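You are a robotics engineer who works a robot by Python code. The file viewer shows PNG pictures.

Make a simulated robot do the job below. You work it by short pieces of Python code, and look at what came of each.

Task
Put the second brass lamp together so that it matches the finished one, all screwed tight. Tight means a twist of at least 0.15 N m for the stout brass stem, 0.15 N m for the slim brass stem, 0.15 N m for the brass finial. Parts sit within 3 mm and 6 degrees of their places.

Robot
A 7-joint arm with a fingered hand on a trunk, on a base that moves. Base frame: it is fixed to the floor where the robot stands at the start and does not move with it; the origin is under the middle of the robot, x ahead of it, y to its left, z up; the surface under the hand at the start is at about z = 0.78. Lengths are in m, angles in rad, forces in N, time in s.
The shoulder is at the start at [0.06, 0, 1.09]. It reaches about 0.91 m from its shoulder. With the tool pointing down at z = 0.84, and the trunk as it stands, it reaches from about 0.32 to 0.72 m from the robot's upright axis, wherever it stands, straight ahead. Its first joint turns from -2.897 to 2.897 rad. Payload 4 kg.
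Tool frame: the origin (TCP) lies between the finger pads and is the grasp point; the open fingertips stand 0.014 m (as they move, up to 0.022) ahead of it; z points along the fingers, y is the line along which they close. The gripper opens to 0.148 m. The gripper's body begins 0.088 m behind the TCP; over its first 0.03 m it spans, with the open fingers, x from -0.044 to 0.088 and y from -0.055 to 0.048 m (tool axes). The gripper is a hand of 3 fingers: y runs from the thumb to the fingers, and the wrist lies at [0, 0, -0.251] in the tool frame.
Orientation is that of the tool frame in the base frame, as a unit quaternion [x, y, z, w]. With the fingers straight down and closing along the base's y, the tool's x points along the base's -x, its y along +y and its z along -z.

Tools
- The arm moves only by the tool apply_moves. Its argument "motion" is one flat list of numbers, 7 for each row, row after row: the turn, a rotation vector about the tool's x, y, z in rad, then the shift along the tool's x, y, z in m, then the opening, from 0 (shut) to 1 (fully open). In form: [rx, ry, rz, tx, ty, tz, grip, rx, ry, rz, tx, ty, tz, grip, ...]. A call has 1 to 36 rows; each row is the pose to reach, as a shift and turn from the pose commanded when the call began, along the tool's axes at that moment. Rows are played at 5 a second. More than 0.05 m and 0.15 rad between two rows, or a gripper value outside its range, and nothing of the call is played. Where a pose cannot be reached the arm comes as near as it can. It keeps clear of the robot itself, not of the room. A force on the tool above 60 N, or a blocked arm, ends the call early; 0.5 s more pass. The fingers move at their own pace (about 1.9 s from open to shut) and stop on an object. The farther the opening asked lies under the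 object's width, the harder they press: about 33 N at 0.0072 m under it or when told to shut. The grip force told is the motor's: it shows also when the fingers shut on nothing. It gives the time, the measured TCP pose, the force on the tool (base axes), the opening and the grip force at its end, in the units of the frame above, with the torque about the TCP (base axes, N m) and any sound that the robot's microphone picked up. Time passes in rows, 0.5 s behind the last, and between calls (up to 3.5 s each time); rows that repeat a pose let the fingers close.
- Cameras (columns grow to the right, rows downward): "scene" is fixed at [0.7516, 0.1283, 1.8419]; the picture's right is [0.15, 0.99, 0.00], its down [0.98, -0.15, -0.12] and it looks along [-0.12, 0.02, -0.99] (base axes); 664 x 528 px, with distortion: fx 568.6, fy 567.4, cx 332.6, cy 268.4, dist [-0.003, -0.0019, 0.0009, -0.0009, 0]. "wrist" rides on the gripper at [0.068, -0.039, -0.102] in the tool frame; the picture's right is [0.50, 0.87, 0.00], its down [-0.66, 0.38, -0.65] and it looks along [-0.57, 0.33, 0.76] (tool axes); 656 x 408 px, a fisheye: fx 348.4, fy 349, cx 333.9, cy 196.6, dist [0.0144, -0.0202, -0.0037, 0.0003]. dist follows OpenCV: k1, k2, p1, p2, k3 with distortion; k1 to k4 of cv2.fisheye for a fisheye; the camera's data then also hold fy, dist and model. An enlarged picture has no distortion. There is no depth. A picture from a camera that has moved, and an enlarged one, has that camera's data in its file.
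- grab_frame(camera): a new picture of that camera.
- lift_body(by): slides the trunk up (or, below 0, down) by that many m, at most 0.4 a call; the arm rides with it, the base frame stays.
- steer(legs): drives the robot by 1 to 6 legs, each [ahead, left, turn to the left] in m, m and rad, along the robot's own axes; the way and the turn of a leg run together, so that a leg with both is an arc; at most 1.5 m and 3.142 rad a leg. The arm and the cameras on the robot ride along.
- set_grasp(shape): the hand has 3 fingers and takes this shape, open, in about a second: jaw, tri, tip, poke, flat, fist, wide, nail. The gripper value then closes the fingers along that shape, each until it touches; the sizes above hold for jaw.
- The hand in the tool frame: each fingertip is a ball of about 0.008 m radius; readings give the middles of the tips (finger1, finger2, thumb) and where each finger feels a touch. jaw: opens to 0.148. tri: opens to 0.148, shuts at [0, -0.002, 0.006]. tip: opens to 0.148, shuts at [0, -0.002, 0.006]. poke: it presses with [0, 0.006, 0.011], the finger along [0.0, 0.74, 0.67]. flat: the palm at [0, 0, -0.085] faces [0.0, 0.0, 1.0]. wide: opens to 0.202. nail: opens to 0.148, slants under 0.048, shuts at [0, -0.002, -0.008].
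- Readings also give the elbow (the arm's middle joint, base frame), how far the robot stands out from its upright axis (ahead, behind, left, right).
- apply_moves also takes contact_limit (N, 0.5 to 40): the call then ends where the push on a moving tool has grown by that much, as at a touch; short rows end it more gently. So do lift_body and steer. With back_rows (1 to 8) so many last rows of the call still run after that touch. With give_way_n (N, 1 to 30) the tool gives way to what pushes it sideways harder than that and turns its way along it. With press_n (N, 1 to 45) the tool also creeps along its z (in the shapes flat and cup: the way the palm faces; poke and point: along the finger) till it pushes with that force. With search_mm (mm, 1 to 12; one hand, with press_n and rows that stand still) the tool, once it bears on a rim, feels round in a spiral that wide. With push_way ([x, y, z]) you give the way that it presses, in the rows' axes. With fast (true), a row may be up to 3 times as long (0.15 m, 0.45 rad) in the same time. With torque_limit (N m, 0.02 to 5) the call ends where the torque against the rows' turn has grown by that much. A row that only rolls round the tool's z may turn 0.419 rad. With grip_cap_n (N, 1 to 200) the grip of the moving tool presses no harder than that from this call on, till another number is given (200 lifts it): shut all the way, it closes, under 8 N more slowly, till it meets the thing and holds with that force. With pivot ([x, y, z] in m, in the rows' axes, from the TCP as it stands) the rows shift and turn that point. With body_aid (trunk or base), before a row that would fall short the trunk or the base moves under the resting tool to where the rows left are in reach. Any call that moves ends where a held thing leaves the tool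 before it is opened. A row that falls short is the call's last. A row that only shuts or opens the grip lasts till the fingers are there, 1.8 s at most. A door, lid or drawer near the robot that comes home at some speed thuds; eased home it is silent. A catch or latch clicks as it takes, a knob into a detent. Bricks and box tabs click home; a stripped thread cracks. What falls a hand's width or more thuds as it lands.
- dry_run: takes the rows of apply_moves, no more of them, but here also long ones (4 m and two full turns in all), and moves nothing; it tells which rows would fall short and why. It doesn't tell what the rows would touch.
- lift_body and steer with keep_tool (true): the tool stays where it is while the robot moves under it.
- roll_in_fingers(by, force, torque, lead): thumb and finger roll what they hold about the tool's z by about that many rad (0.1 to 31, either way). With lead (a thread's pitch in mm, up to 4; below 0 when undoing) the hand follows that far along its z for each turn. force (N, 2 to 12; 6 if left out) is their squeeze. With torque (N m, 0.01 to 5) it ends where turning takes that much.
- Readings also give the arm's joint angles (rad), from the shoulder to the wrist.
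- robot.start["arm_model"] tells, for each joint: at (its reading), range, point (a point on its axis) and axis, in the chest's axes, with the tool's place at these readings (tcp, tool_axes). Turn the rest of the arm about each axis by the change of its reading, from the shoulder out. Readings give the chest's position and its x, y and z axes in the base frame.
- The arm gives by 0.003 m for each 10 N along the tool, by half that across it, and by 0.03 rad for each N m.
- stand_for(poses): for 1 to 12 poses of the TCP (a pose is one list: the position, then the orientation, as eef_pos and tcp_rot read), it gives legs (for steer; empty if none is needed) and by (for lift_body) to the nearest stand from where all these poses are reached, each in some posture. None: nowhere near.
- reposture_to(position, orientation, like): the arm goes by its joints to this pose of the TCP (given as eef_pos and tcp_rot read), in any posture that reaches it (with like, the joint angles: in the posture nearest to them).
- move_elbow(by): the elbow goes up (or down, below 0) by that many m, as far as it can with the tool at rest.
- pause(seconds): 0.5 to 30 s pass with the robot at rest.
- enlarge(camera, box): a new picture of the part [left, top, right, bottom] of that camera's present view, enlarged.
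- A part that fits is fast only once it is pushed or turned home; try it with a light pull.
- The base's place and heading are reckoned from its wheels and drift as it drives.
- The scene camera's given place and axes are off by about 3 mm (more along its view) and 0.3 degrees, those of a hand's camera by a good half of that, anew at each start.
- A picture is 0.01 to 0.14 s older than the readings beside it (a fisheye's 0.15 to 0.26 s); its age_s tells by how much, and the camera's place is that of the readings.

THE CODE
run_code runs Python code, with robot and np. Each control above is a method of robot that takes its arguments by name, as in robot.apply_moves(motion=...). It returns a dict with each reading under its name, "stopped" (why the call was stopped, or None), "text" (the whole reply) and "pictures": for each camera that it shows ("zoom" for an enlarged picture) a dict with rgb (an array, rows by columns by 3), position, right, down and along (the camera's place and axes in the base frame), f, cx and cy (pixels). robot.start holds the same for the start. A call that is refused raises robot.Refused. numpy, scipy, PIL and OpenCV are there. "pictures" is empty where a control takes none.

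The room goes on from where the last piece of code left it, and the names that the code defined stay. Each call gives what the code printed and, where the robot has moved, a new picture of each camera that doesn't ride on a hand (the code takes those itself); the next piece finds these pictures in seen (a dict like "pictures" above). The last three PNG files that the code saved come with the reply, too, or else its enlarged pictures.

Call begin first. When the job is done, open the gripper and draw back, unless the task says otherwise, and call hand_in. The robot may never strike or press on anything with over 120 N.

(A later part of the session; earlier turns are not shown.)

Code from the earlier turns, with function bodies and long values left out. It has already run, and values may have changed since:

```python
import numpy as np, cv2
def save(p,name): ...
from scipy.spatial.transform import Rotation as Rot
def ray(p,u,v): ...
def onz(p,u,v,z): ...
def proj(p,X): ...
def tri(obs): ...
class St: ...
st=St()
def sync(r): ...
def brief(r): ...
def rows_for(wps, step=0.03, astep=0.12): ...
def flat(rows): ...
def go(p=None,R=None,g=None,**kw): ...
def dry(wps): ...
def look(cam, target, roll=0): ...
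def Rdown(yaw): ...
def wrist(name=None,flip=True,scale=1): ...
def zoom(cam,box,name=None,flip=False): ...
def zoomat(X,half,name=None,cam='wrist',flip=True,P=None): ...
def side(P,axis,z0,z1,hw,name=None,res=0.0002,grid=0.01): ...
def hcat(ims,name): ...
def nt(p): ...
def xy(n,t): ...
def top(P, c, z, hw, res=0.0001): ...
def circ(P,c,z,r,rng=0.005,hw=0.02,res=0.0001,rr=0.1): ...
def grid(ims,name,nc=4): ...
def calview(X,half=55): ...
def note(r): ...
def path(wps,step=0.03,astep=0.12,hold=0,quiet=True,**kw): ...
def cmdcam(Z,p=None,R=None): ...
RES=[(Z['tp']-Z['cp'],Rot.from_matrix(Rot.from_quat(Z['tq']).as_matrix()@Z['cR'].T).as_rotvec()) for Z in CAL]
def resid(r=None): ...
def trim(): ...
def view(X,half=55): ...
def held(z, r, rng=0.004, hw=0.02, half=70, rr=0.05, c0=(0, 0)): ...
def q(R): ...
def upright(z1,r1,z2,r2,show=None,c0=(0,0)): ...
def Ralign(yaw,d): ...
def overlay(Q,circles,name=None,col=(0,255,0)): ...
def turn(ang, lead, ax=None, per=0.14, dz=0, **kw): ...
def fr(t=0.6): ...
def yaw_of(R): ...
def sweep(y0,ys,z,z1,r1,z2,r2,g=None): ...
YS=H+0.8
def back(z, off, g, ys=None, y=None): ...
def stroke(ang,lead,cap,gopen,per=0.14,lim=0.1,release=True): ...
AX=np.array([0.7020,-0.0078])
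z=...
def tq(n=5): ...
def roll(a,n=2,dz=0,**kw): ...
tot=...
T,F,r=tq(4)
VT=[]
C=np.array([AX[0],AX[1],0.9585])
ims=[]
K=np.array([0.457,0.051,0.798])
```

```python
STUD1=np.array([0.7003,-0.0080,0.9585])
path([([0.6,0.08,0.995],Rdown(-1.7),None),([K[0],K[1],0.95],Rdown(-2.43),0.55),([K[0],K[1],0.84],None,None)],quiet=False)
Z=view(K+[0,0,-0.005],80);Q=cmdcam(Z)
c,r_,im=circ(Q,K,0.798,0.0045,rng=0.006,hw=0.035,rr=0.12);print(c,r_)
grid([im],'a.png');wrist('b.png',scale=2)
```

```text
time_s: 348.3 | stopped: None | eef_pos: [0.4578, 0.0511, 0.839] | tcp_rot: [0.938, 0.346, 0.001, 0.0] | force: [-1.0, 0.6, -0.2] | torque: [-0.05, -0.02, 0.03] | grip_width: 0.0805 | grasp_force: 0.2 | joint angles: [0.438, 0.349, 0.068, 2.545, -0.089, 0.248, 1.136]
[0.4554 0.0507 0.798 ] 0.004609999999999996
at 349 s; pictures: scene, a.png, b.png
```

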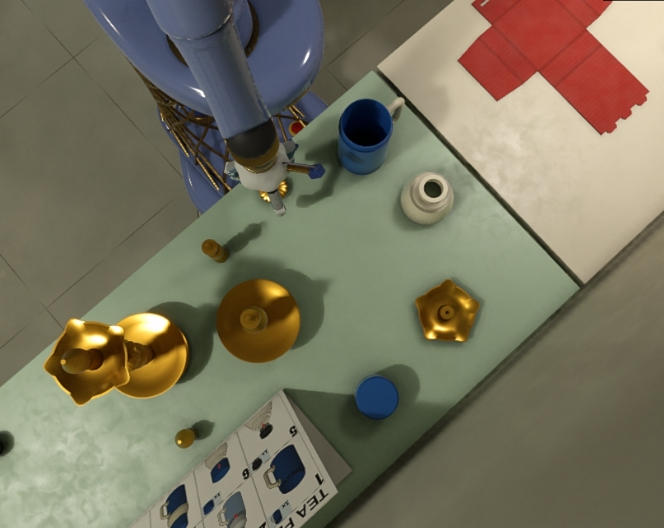

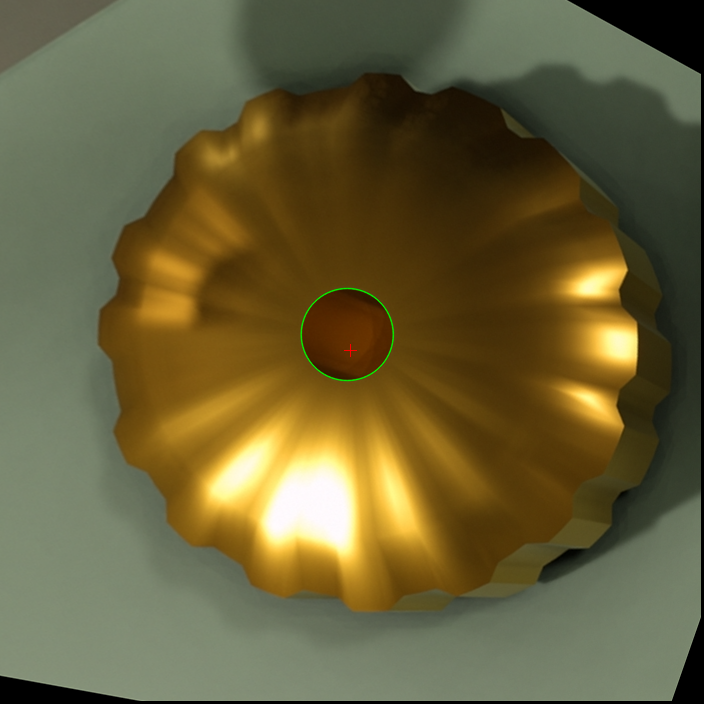

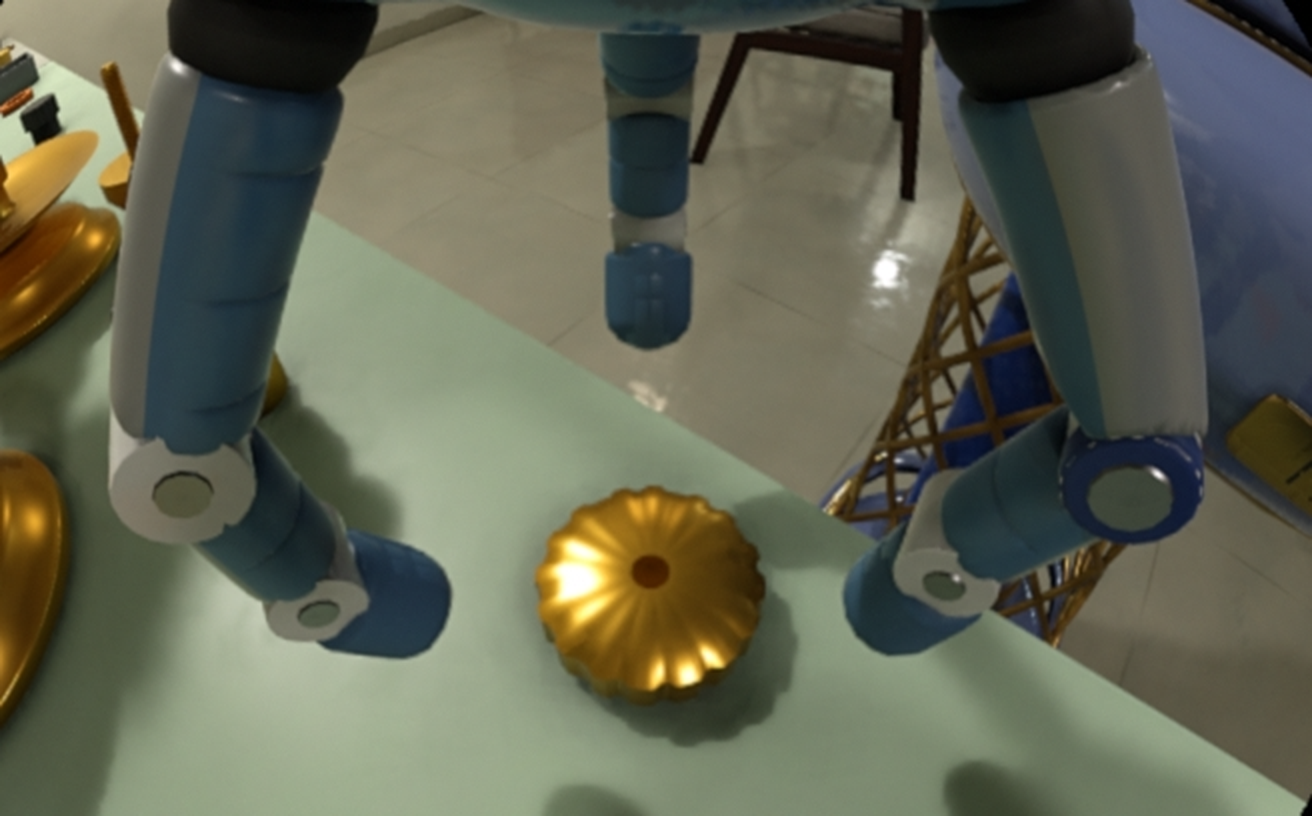

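```python
K=np.array([0.4556,0.0513,0.798])
P=K-st.R@np.array([0,0.0012,0]);P[2]=0.81
go(P,g=0.47,step=0.015)
P[2]=0.7965
go(P,step=0.004,contact_limit=4,quiet=False)
c,r_,im=held(-0.0025,0.0046,rng=0.004,hw=0.012,rr=0.06);print(c,r_)
r=go(g=0.0,hold=4,grip_cap_n=15);print(r['grip_width'],r['grasp_force'],r.get('touch'),r['force'])
c,r_,im2=held(-0.0025,0.0046,rng=0.004,hw=0.012,rr=0.06);print(c,r_)
go(st.p+[0,0,0.02],step=0.005)
r=fr(1);print(r.get('touch'))
c,r_,im3=held(-0.0025,0.0046,rng=0.004,hw=0.012,rr=0.06);print(c,r_)
grid([im,im2,im3],'a.png');wrist('b.png',scale=2)
```

```text
!! 351.4 stopped in row 4: the force on the tool changed by as much as was asked; the commanded pose now lies on the row's line, as far along as the tool got ["stopped in row 4: the force on the tool changed by as much as was asked; the commanded pose now lies on the row's line, as far along as the tool got"]
resync 0.0012559228882186256
time_s: 351.4 | stopped: stopped in row 4: the force on the tool changed by as much as was asked; the commanded pose now lies on the row's line, as far along as the tool got | eef_pos: [0.4559, 0.0526, 0.796] | tcp_rot: [0.938, 0.347, 0.001, 0.001] | force: [0.8, 0.0, 0.1] | torque: [0.0, 0.03, 0.01] | grip_width: 0.0692 | grasp_force: 0.1 | joint angles: [0.386, 0.517, 0.017, 2.538, -0.099, 0.087, 1.152]
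[-0.0011  0.0011 -0.0025] 0.004623999999999998
0.0468 14.8 [[0.0229, 0.0149, 0.0062], [-0.0228, 0.014, 0.0061], [0.0004, -0.0254, 0.0046]] [-0.2, 0.3, -0.4]
[-0.0013  0.0014 -0.0025] 0.004673999999999998
t 356.8 F [0.22, -0.23, -2.86] T [0.0, -0.02, 0.01] pos [0.4553, 0.0528, 0.8131] cmdz 0.8160 j7 1.145 grip 14.9 0.0468
[[0.0241, 0.0149, 0.0064], [-0.0227, 0.0134, 0.0058], [0.0003, -0.0253, 0.0051]]
[-0.0011  0.0015 -0.0025] 0.004623999999999998
at 357 s; pictures: scene, a.png, b.png
```

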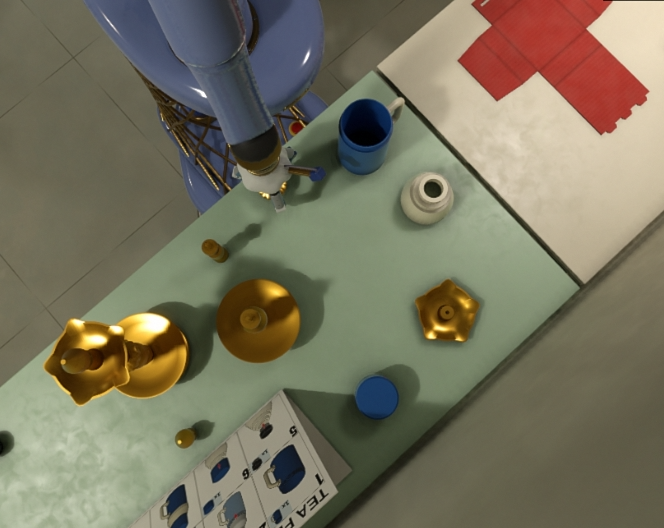

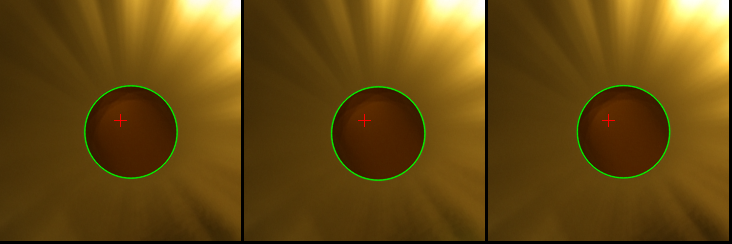

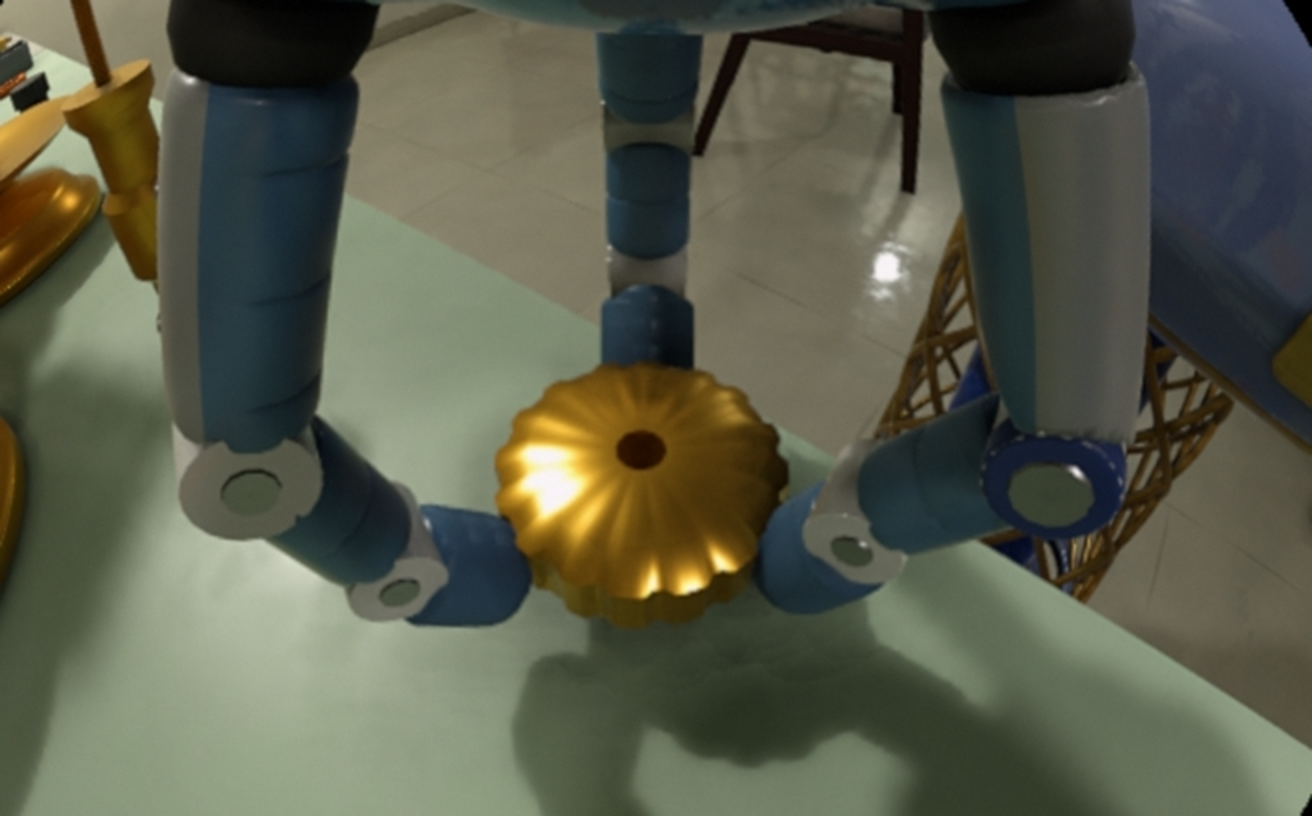

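```python
RES.clear()
R=Rdown(-2.43);off=np.array([0,0.001,0])
P=STUD1-R@off
path([([0.47,0.055,0.90],R,None),([0.54,0.07,1.03],None,None),([P[0],P[1],1.043],None,None)],step=0.02,quiet=False)
Z=view(STUD1+[0,0,-0.012],55);Q=cmdcam(Z)
c,r_,im=circ(Q,STUD1,0.9285,0.0163,rng=0.005,hw=0.03,res=0.0002,rr=0.03);print(c,r_)
c2,r_,im2=circ(Q,STUD1,0.9585,0.003,rng=0.004,hw=0.012,rr=0.08);print('  ',c2,r_)
h,r_,im3=held(-0.004,0.0046,rng=0.004,hw=0.012,rr=0.06);print(h,r_,st.p+st.R@h)
grid([im,im2,im3],'a.png');wrist('b.png',scale=2);print(RES)
```

```text
time_s: 362.2 | stopped: None | eef_pos: [0.6994, -0.0056, 1.043] | tcp_rot: [0.938, 0.346, -0.001, -0.001] | force: [-0.3, 0.7, -3.0] | torque: [0.02, -0.01, 0.0] | grip_width: 0.0464 | grasp_force: 14.9 | joint angles: [0.606, 0.476, 0.04, 1.454, -0.017, 1.213, 0.859]
[ 0.7001 -0.0083  0.9285] 0.016110999999999997
   [ 0.7001 -0.0082  0.9585] 0.003010000000000001
[ 0.0001  0.0013 -0.004 ] 0.0045239999999999985 [ 0.7006 -0.0082  1.047 ]
[(array([-0.0002,  0.0017, -0.0001]), array([ 0.0007, -0.0019, -0.0048])), (array([-0.0002,  0.0018,  0.    ]), array([-0.0012, -0.0026, -0.0029]))]
at 363 s; pictures: scene, a.png, b.png
```

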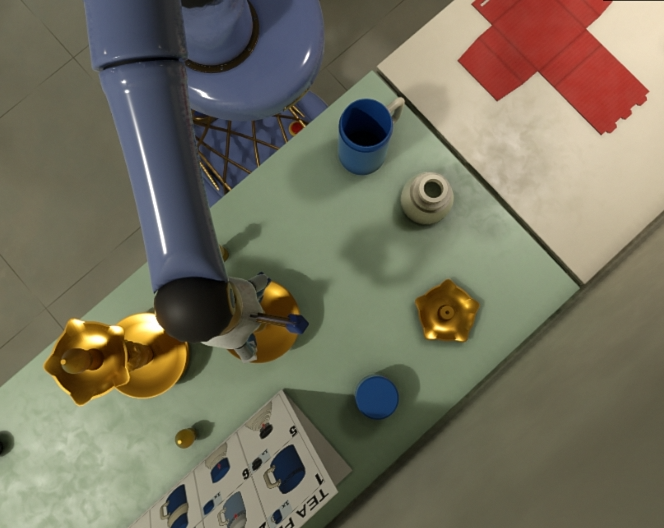

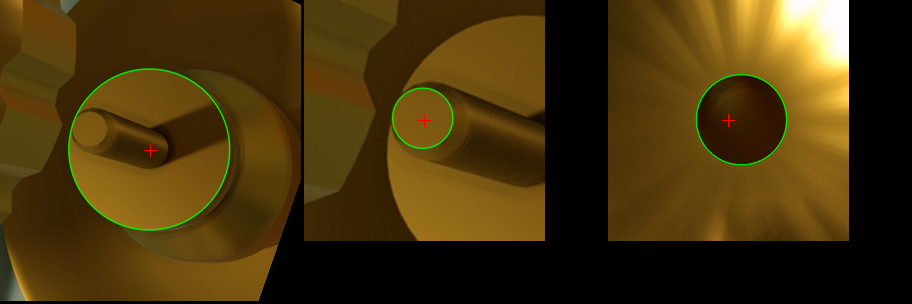

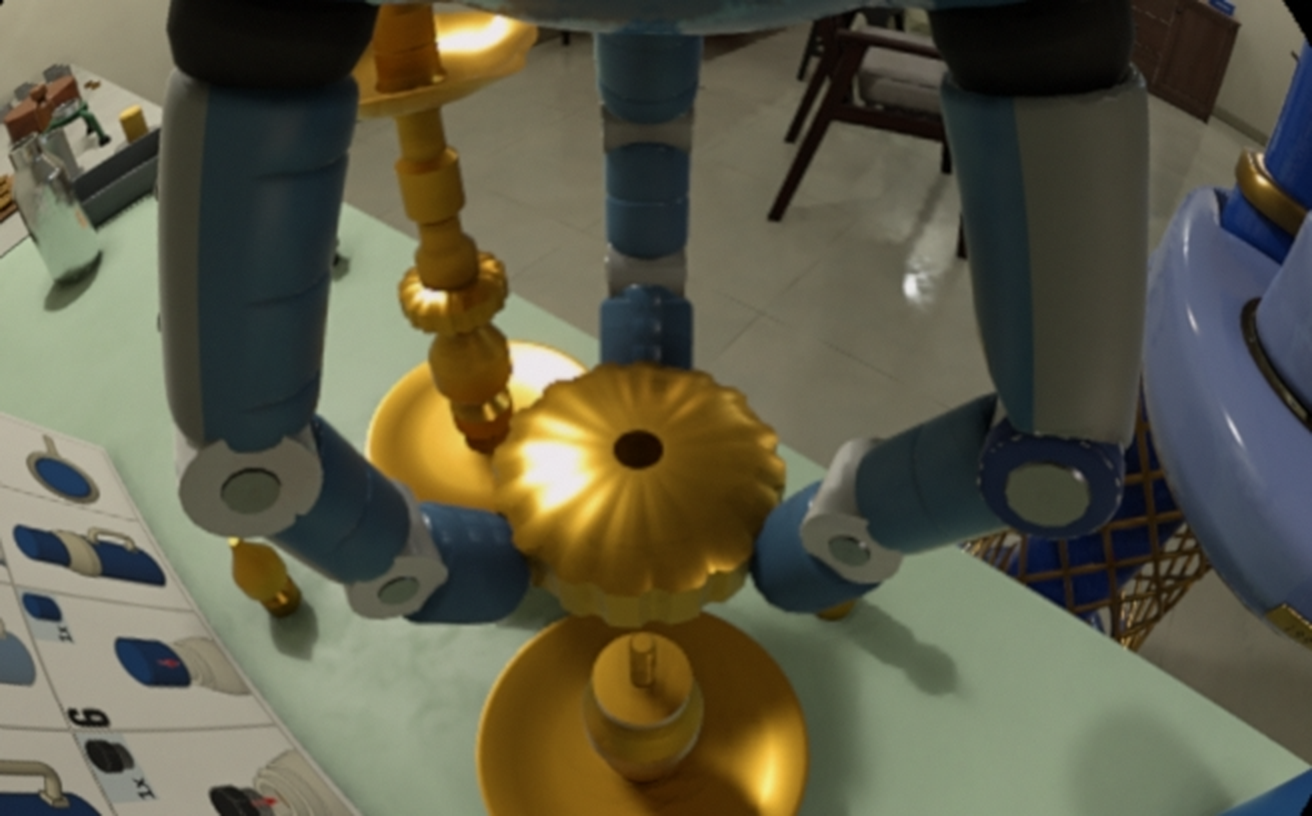

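```python
P=st.p+[-0.0004,0,0]
go([P[0],P[1],0.983],step=0.012,quiet=False)
RA=st.R.copy()
r=go([P[0],P[1],0.941],step=0.002,contact_limit=4)
st.p[:2]=P[:2];st.R=RA
fr()
wrist('b.png',scale=2)
```

```text
time_s: 364.8 | stopped: None | eef_pos: [0.6991, -0.0073, 0.9825] | tcp_rot: [0.938, 0.346, 0.001, 0.0] | force: [0.4, -0.2, -3.8] | torque: [0.0, -0.02, 0.04] | grip_width: 0.0464 | grasp_force: 14.7 | joint angles: [0.602, 0.531, 0.03, 1.562, -0.016, 1.049, 0.855]
!! 369.6 stopped in row 21: the force on the tool changed by as much as was asked; the commanded pose now lies on the row's line, as far along as the tool got ["stopped in row 21: the force on the tool changed by as much as was asked; the commanded pose now lies on the row's line, as far along as the tool got"]
resync 0.0019493865753575153
time_s: 369.6 | stopped: stopped in row 21: the force on the tool changed by as much as was asked; the commanded pose now lies on the row's line, as far along as the tool got | eef_pos: [0.7002, -0.0072, 0.9427] | tcp_rot: [0.938, 0.346, 0.001, 0.0] | force: [-0.5, 2.0, -1.7] | torque: [0.02, 0.0, 0.02] | grip_width: 0.0464 | grasp_force: 15.5 | joint angles: [0.597, 0.585, 0.023, 1.602, -0.014, 0.953, 0.853]
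t 370.2 F [-0.55, 1.6, -2.31] T [0.0, 0.0, -0.02] pos [0.7001, -0.0074, 0.9428] cmdz 0.9427 j7 0.852 grip 15.2 0.0466
at 370 s; pictures: scene, b.png
```

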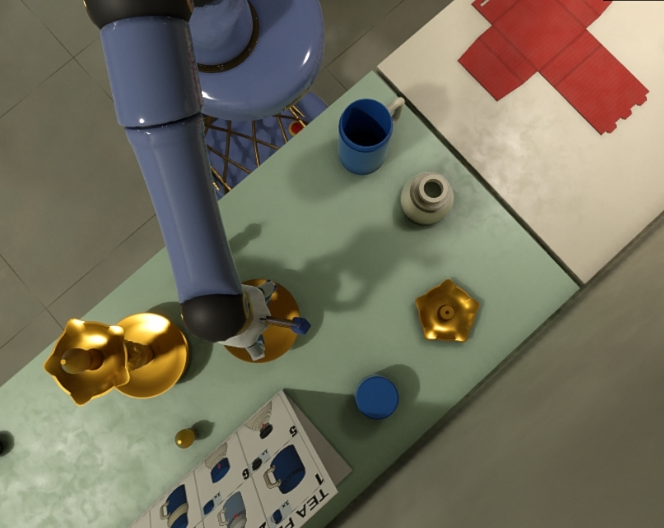

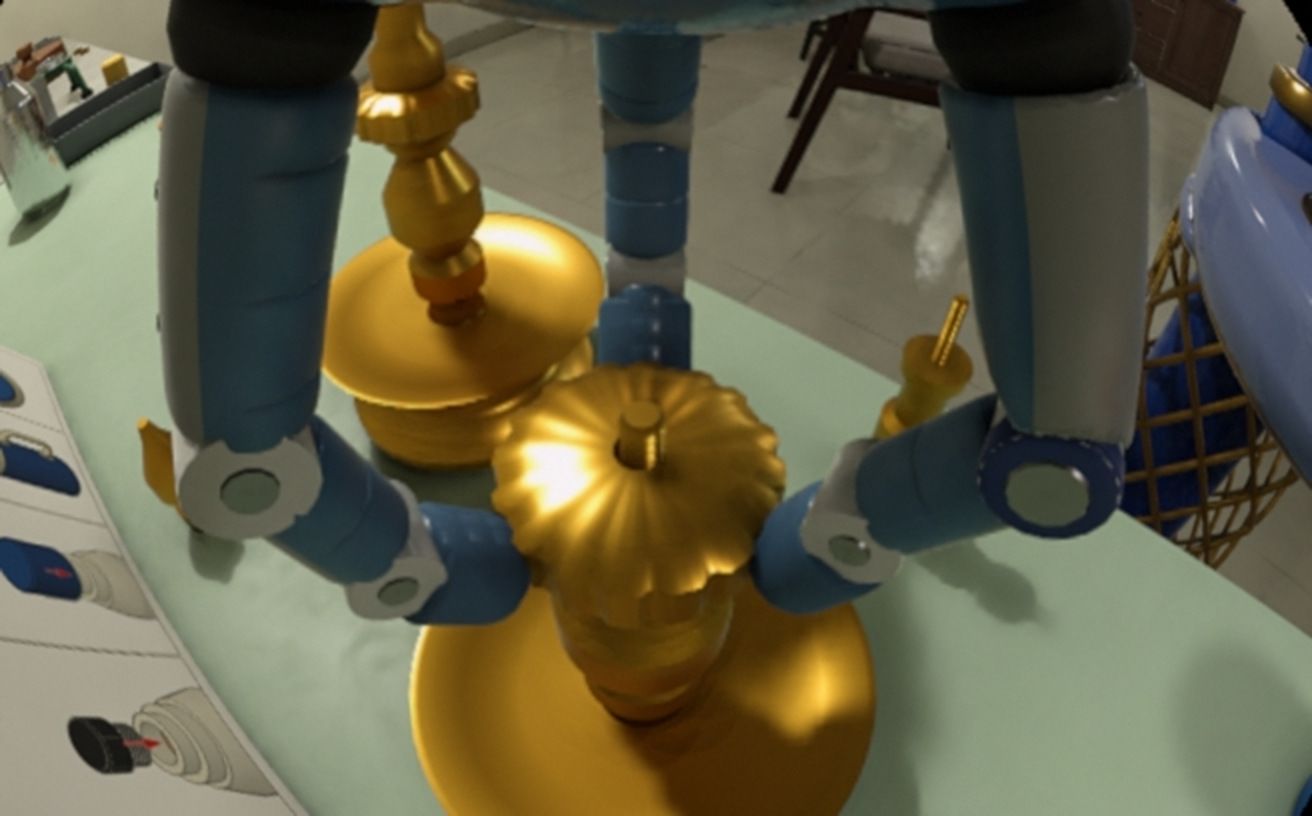

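```python
go(st.p+[0,0,-0.0005],g=0.5,hold=3)
go(st.p+[0,0,0.05],step=0.015)
RES.clear()
VT=[]
for y in [-2.43,-0.5,1.36]:
    go([STUD1[0],STUD1[1],0.995],Rdown(y),astep=0.14);VT.append(view(STUD1+[0,0,-0.005],60))
ims=[]
for Z in VT:
    Q=cmdcam(Z)
    c,r_,im=circ(Q,STUD1,0.9585,0.003,rng=0.004,hw=0.012,rr=0.08);ims.append(im);print('  ',c,r_,onz(Z,*proj(Q,c)[0],0.9585))
C=np.array([0.565,-0.066,0.875])
go([C[0],C[1],0.995],Rdown(0.93))
go([C[0],C[1],0.935],g=0.4)
Z=view(C+[0,0,0.01],70);Q=cmdcam(Z)
c,r_,im=circ(Q,C,0.875,0.0143,rng=0.006,hw=0.025,res=0.0002,rr=0.04);ims.append(im);print(c,r_)
c,r_,im=circ(Q,c,0.905,0.002,rng=0.003,hw=0.012,rr=0.15);ims.append(im);print('  ',c,r_)
grid(ims,'a.png',5);wrist('b.png',scale=2)
```

```text
[ 0.6996 -0.0056  0.9585] 0.002960000000000001 [ 0.7009 -0.0075  0.9585]
   [ 0.6996 -0.0071  0.9585] 0.002960000000000001 [ 0.6991 -0.0084  0.9585]
   [ 0.7015 -0.0085  0.9585] 0.003010000000000001 [ 0.7028 -0.0099  0.9585]
[ 0.5635 -0.0692  0.875 ] 0.014227999999999996
   [ 0.5631 -0.0691  0.905 ] 0.002299999999999999
at 385 s; pictures: scene, a.png, b.png
```

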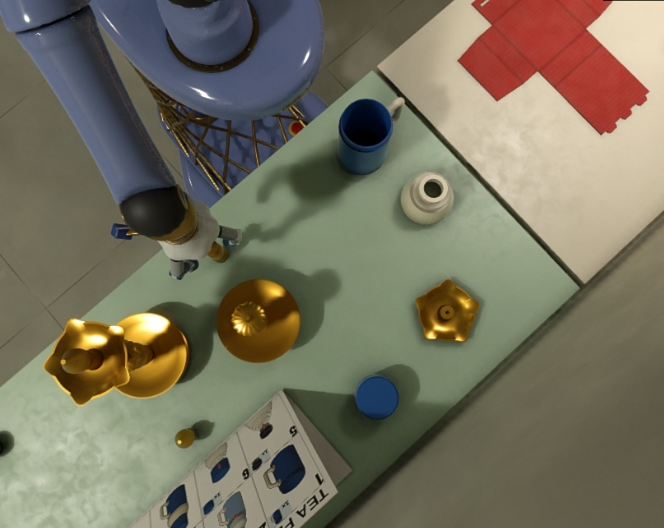

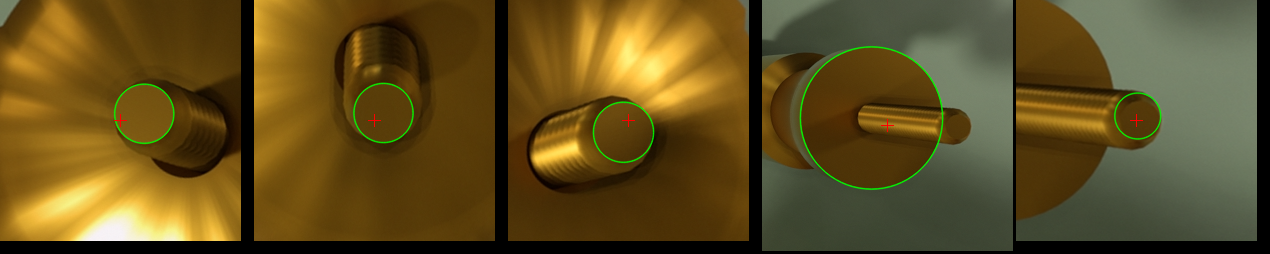

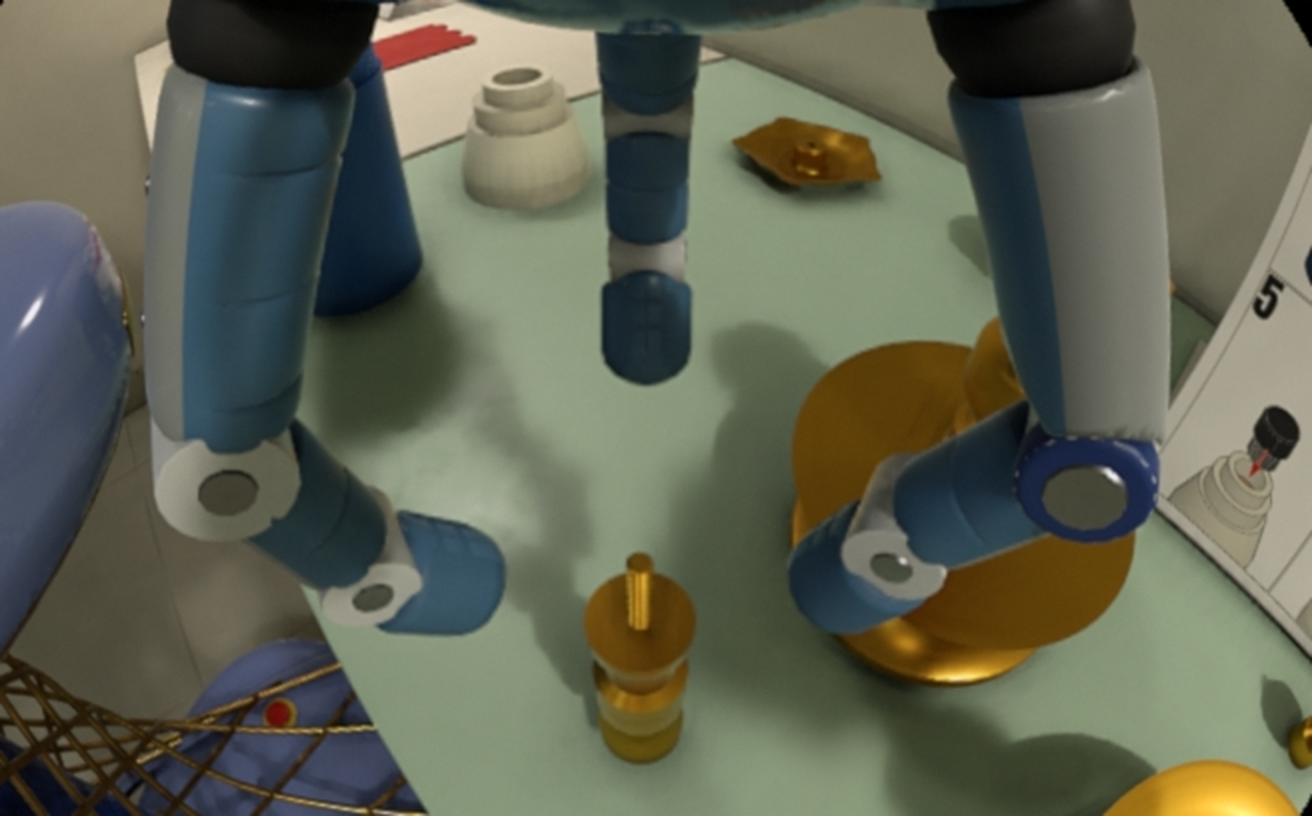

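```python
P=np.array([0.5635,-0.0692,0.88])-st.R@np.array([0,0.0015,0])
go(P,g=0.36,step=0.015)
P[2]=0.838
go(P,step=0.005,contact_limit=3,quiet=False)
c=upright(-0.038,0.014,-0.068,0.002,'a.png')
wrist('b.png',scale=2)
```

```text
time_s: 388.2 | stopped: None | eef_pos: [0.5651, -0.0707, 0.8373] | tcp_rot: [-0.448, 0.894, 0.001, 0.001] | force: [-0.4, -0.6, 0.1] | torque: [0.02, 0.0, -0.01] | grip_width: 0.0534 | grasp_force: 0.0 | joint angles: [1.246, 0.604, 0.567, 2.164, -0.628, 0.541, -2.145]
raw [-0.0047  0.0035 -0.038 ] 0.014149999999999994 [-0.0057  0.004  -0.068 ] 0.0019499999999999997 -> dz -0.001 [-0.0036  0.0028 -0.039 ] [-0.0036  0.0028 -0.069 ] r 0.01394
at 389 s; pictures: scene, a.png, b.png
```

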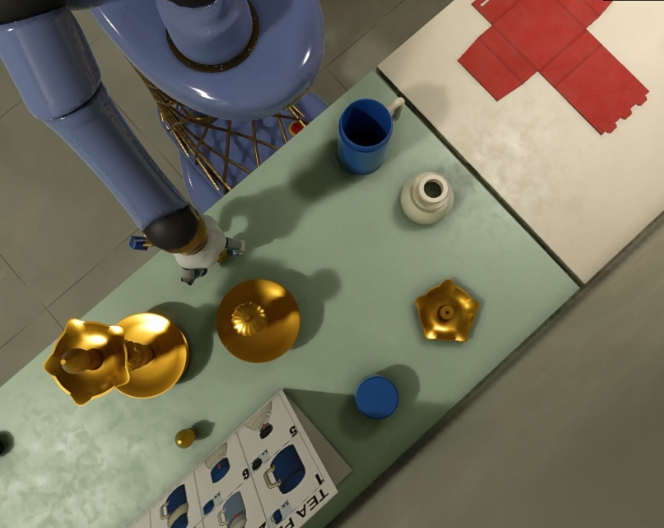

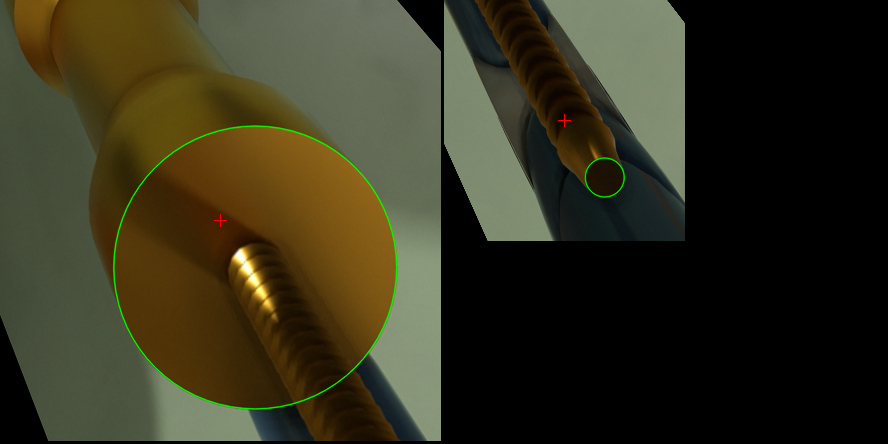

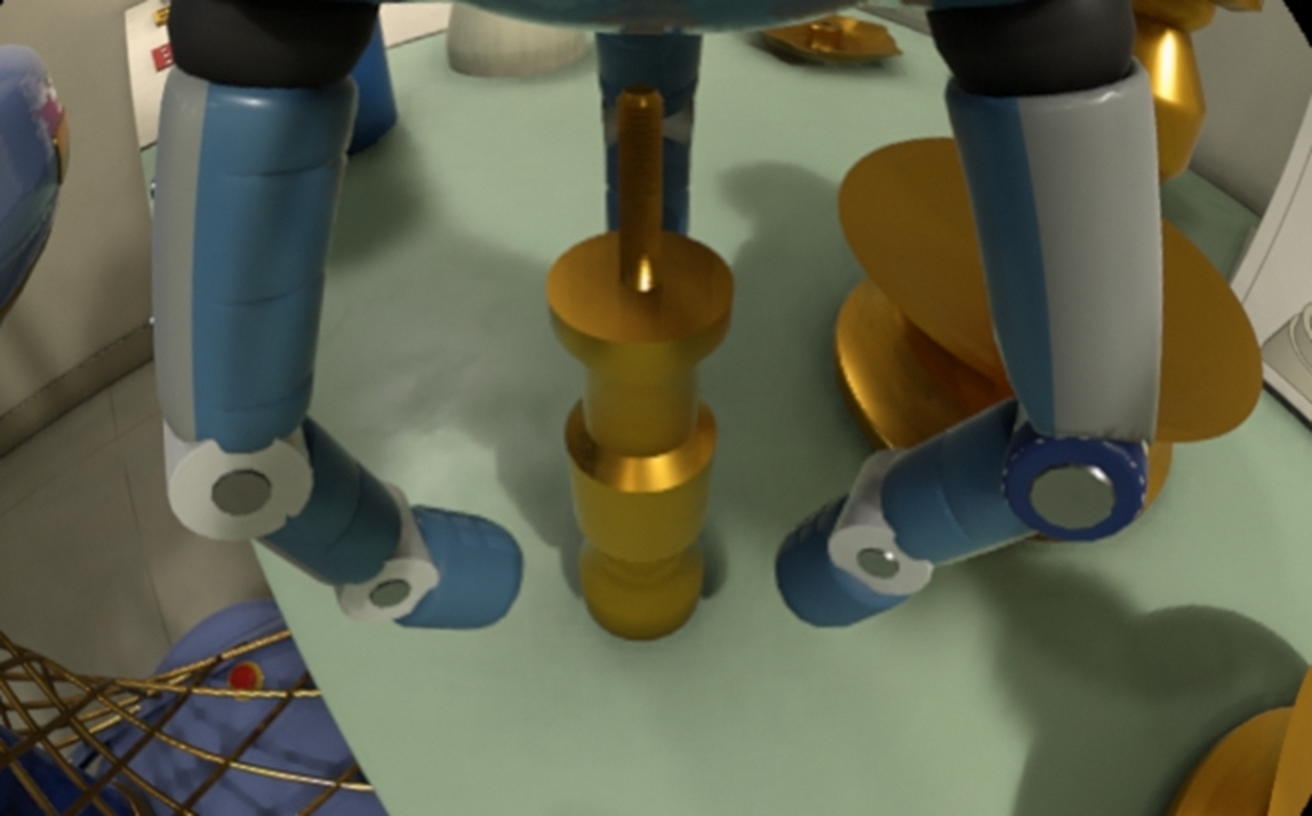

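```python
for k in range(3):
    e=c[:2]-np.array([0,0.0012])
    if np.linalg.norm(e)<0.0005: break
    go(st.p+st.R@np.array([e[0],e[1],0])*0.9,g=0.28,hold=2)
    c=upright(-0.039,0.014,-0.069,0.002)
r=go(g=0.0,hold=5,grip_cap_n=13);print(r['grip_width'],r['grasp_force'],r.get('touch'),r['force'])
c=upright(-0.039,0.014,-0.069,0.002)
go(st.p+[0,0,0.015],step=0.005)
r=fr(1);print(r.get('touch'))
c=upright(-0.039,0.014,-0.069,0.002,'a.png')
b,r_,im=held(0.058,0.015,rng=0.004,hw=0.024,half=45,rr=0.0);print(b,r_)
grid([im],'c.png');wrist('b.png',scale=2)
```

```text
raw [-0.0003  0.0011 -0.039 ] 0.013999999999999995 [-0.0005  0.0012 -0.069 ] 0.0019499999999999997 -> dz -0.0003 [ 0.      0.001  -0.0393] [-0.      0.0009 -0.0693] r 0.01394
0.0216 9.1 [[0.0115, 0.0077, 0.0062], [-0.0134, 0.0085, 0.0059], [-0.0008, -0.0121, 0.0053]] [0.3, 2.2, -0.1]
raw [-0.0003  0.0013 -0.039 ] 0.014049999999999995 [-0.0011  0.0016 -0.069 ] 0.0019499999999999997 -> dz -0.0007 [ 0.0005  0.0008 -0.0397] [ 0.0005  0.0007 -0.0697] r 0.01388
t 396.5 F [-0.07, -0.29, -3.94] T [0.0, 0.01, -0.01] pos [0.5661, -0.0669, 0.8535] cmdz 0.8530 j7 -2.164 grip 12.9 0.0214
[[0.0121, 0.0084, 0.0059], [-0.0136, 0.008, 0.0059], [-0.0003, -0.0114, 0.0059]]
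raw [-0.0007  0.0016 -0.039 ] 0.013949999999999995 [-0.0016  0.0021 -0.069 ] 0.0019499999999999997 -> dz -0.0009 [ 0.0003  0.001  -0.0399] [ 0.0003  0.001  -0.0699] r 0.01375
[0.0003 0.0011 0.058 ] 0.015000000000000001
at 398 s; pictures: scene, a.png, c.png, b.png
```

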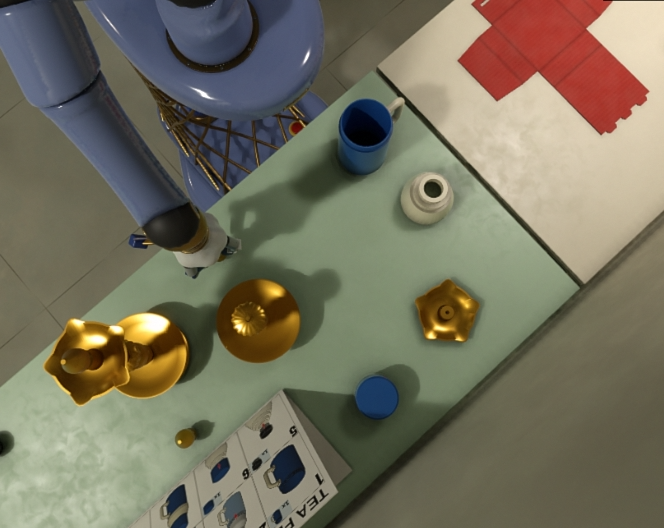

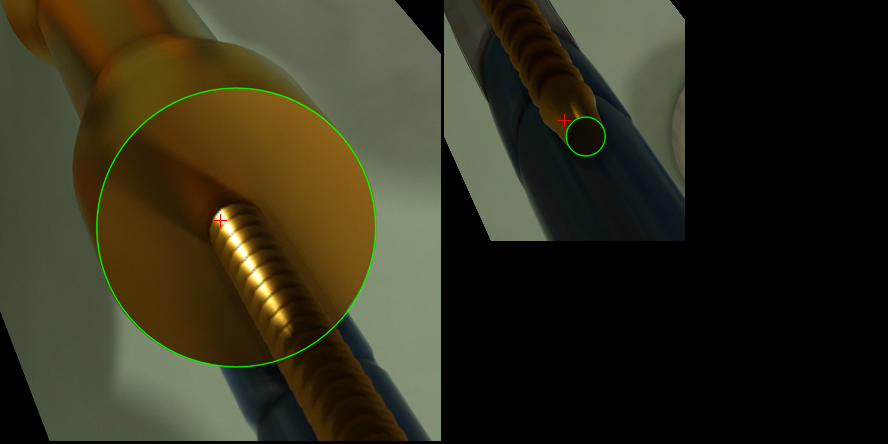

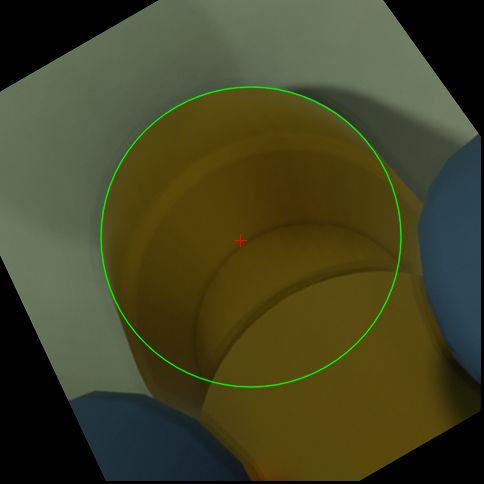

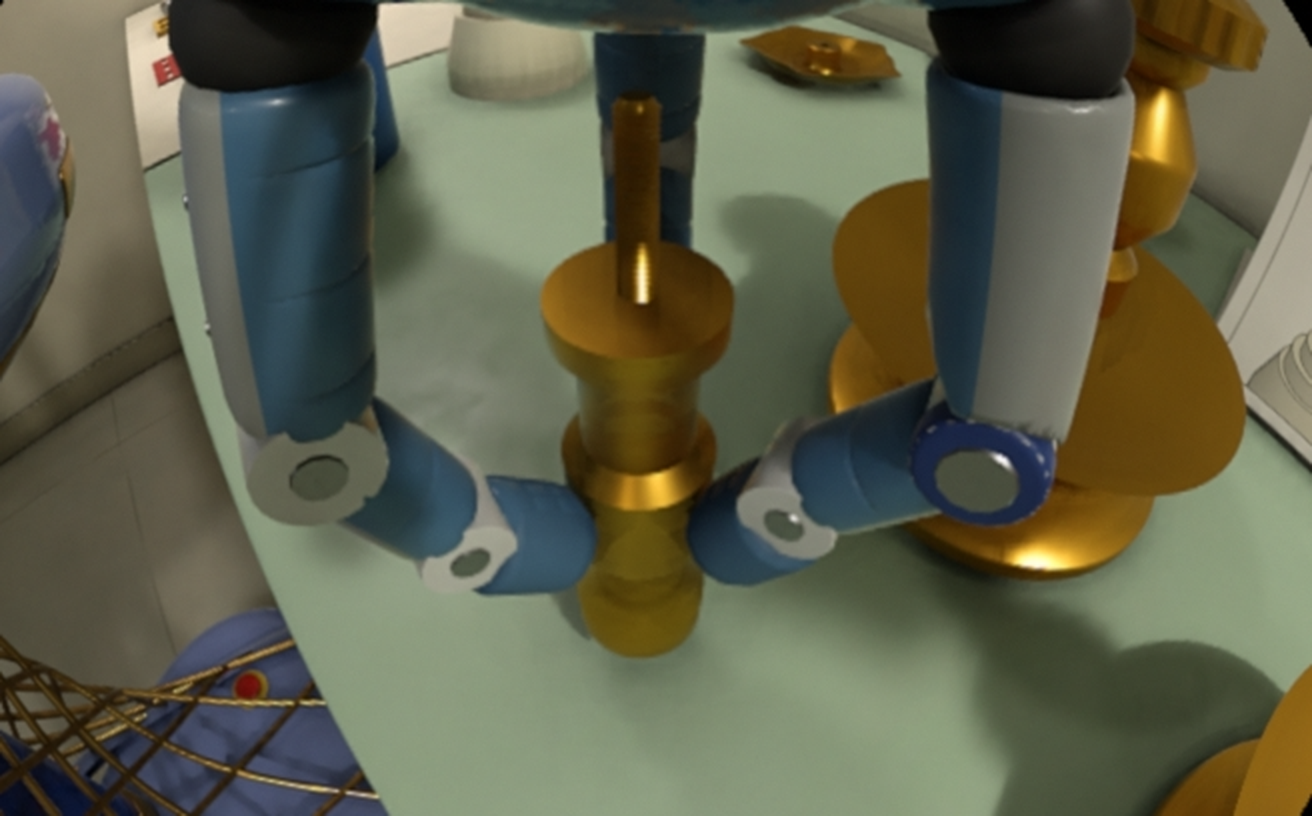

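```python
STUD1=np.array([0.7005,-0.0078,0.9585])
R=Rdown(YS);bt=np.array([0.0003,0.0011,0.058])
P=STUD1+[0,0,0.052]-R@bt
path([([st.p[0],st.p[1],1.05],None,None),(P,R,None)],step=0.015,astep=0.06,quiet=False);st.yaw=YS
c=upright(-0.039,0.014,-0.069,0.002)
Z=view(STUD1+[0,0,0.035],45);Q=cmdcam(Z)
c1,r_,im=circ(Q,STUD1,0.9585,0.003,rng=0.004,hw=0.015,rr=0.04);print('stud',c1,r_)
c2,r_,im2=circ(Q,STUD1,0.9585+0.052,0.015,rng=0.004,hw=0.024,rr=0.0);print('bottom',c2,r_)
grid([im,im2],'a.png');overlay(Q,[(c2,0.015),([*c2[:2],0.9585],0.003)],'b.png');print(RES[-1])
```

```text
time_s: 403.2 | stopped: None | eef_pos: [0.7019, -0.0079, 1.069] | tcp_rot: [-0.628, 0.778, 0.004, 0.0] | force: [-0.8, 0.5, -3.8] | torque: [0.0, -0.03, -0.01] | grip_width: 0.0215 | grasp_force: 12.5 | joint angles: [1.148, 0.609, 0.888, 1.389, -0.464, 1.365, -2.623]
raw [-0.0007  0.0012 -0.039 ] 0.013949999999999995 [-0.0014  0.0014 -0.069 ] 0.0019499999999999997 -> dz -0.0006 [-0.      0.0008 -0.0396] [-0.0001  0.0006 -0.0696] r 0.01381
stud [ 0.7043 -0.0119  0.9585] 0.0028799999999999997
bottom [ 0.701  -0.008   1.0105] 0.015000000000000001
(array([-0.    ,  0.0001, -0.0003]), array([ 0.0047,  0.0038, -0.0046]))
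at 405 s; pictures: scene, a.png, b.png
```

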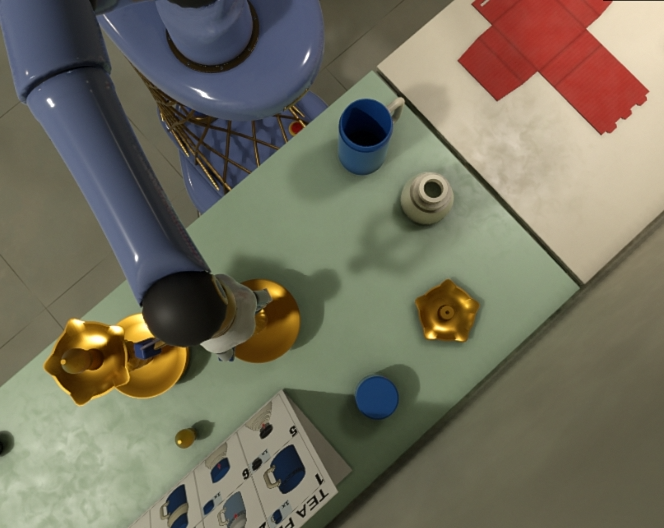

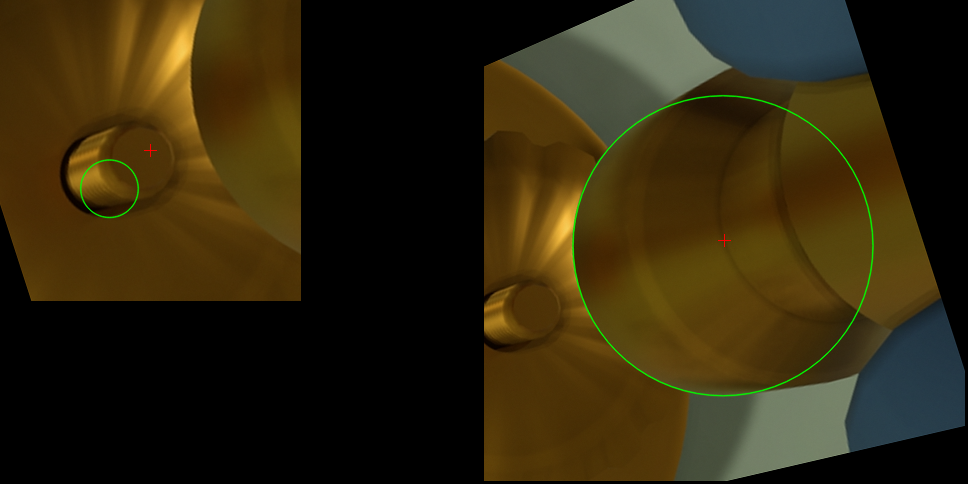

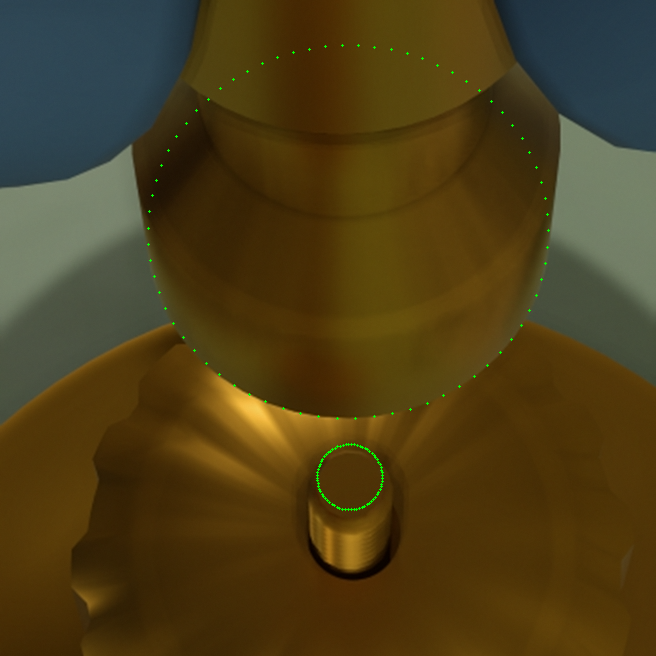

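```python
P=st.p+[0.0003,-0.0004,0];RA=st.R.copy()
go([P[0],P[1],1.026],step=0.01,quiet=False)
r=go([P[0],P[1],1.008],step=0.001,contact_limit=3)
st.p[:2]=P[:2];st.R=RA
fr()
c=upright(-0.039,0.014,-0.069,0.002)
wrist('b.png',scale=2)
```

```text
time_s: 406.2 | stopped: None | eef_pos: [0.7021, -0.0095, 1.0259] | tcp_rot: [-0.627, 0.779, 0.003, 0.0] | force: [-0.3, -0.7, -3.3] | torque: [0.03, -0.02, 0.03] | grip_width: 0.0219 | grasp_force: 12.9 | joint angles: [1.147, 0.641, 0.862, 1.473, -0.49, 1.257, -2.599]
!! 410.0 stopped in row 16: the force on the tool changed by as much as was asked; the commanded pose now lies on the row's line, as far along as the tool got ["stopped in row 16: the force on the tool changed by as much as was asked; the commanded pose now lies on the row's line, as far along as the tool got"]
resync 0.0033340436364663667
time_s: 410.0 | stopped: stopped in row 16: the force on the tool changed by as much as was asked; the commanded pose now lies on the row's line, as far along as the tool got | eef_pos: [0.7023, -0.009, 1.0112] | tcp_rot: [-0.627, 0.779, 0.003, 0.0] | force: [1.4, -2.0, -4.3] | torque: [-0.02, -0.03, -0.01] | grip_width: 0.0218 | grasp_force: 13.2 | joint angles: [1.147, 0.653, 0.852, 1.501, -0.503, 1.218, -2.59]
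t 410.6 F [1.32, -0.95, -4.43] T [0.01, -0.05, 0.0] pos [0.7023, -0.009, 1.0112] cmdz 1.0112 j7 -2.588 grip 13.2 0.0218
raw [ 0.0001  0.0005 -0.039 ] 0.013949999999999995 [-0.0002  0.0005 -0.069 ] 0.0019 -> dz -0.0003 [ 0.0004  0.0003 -0.0393] [ 0.0004  0.0002 -0.0693] r 0.01389
at 412 s; pictures: scene, b.png
```

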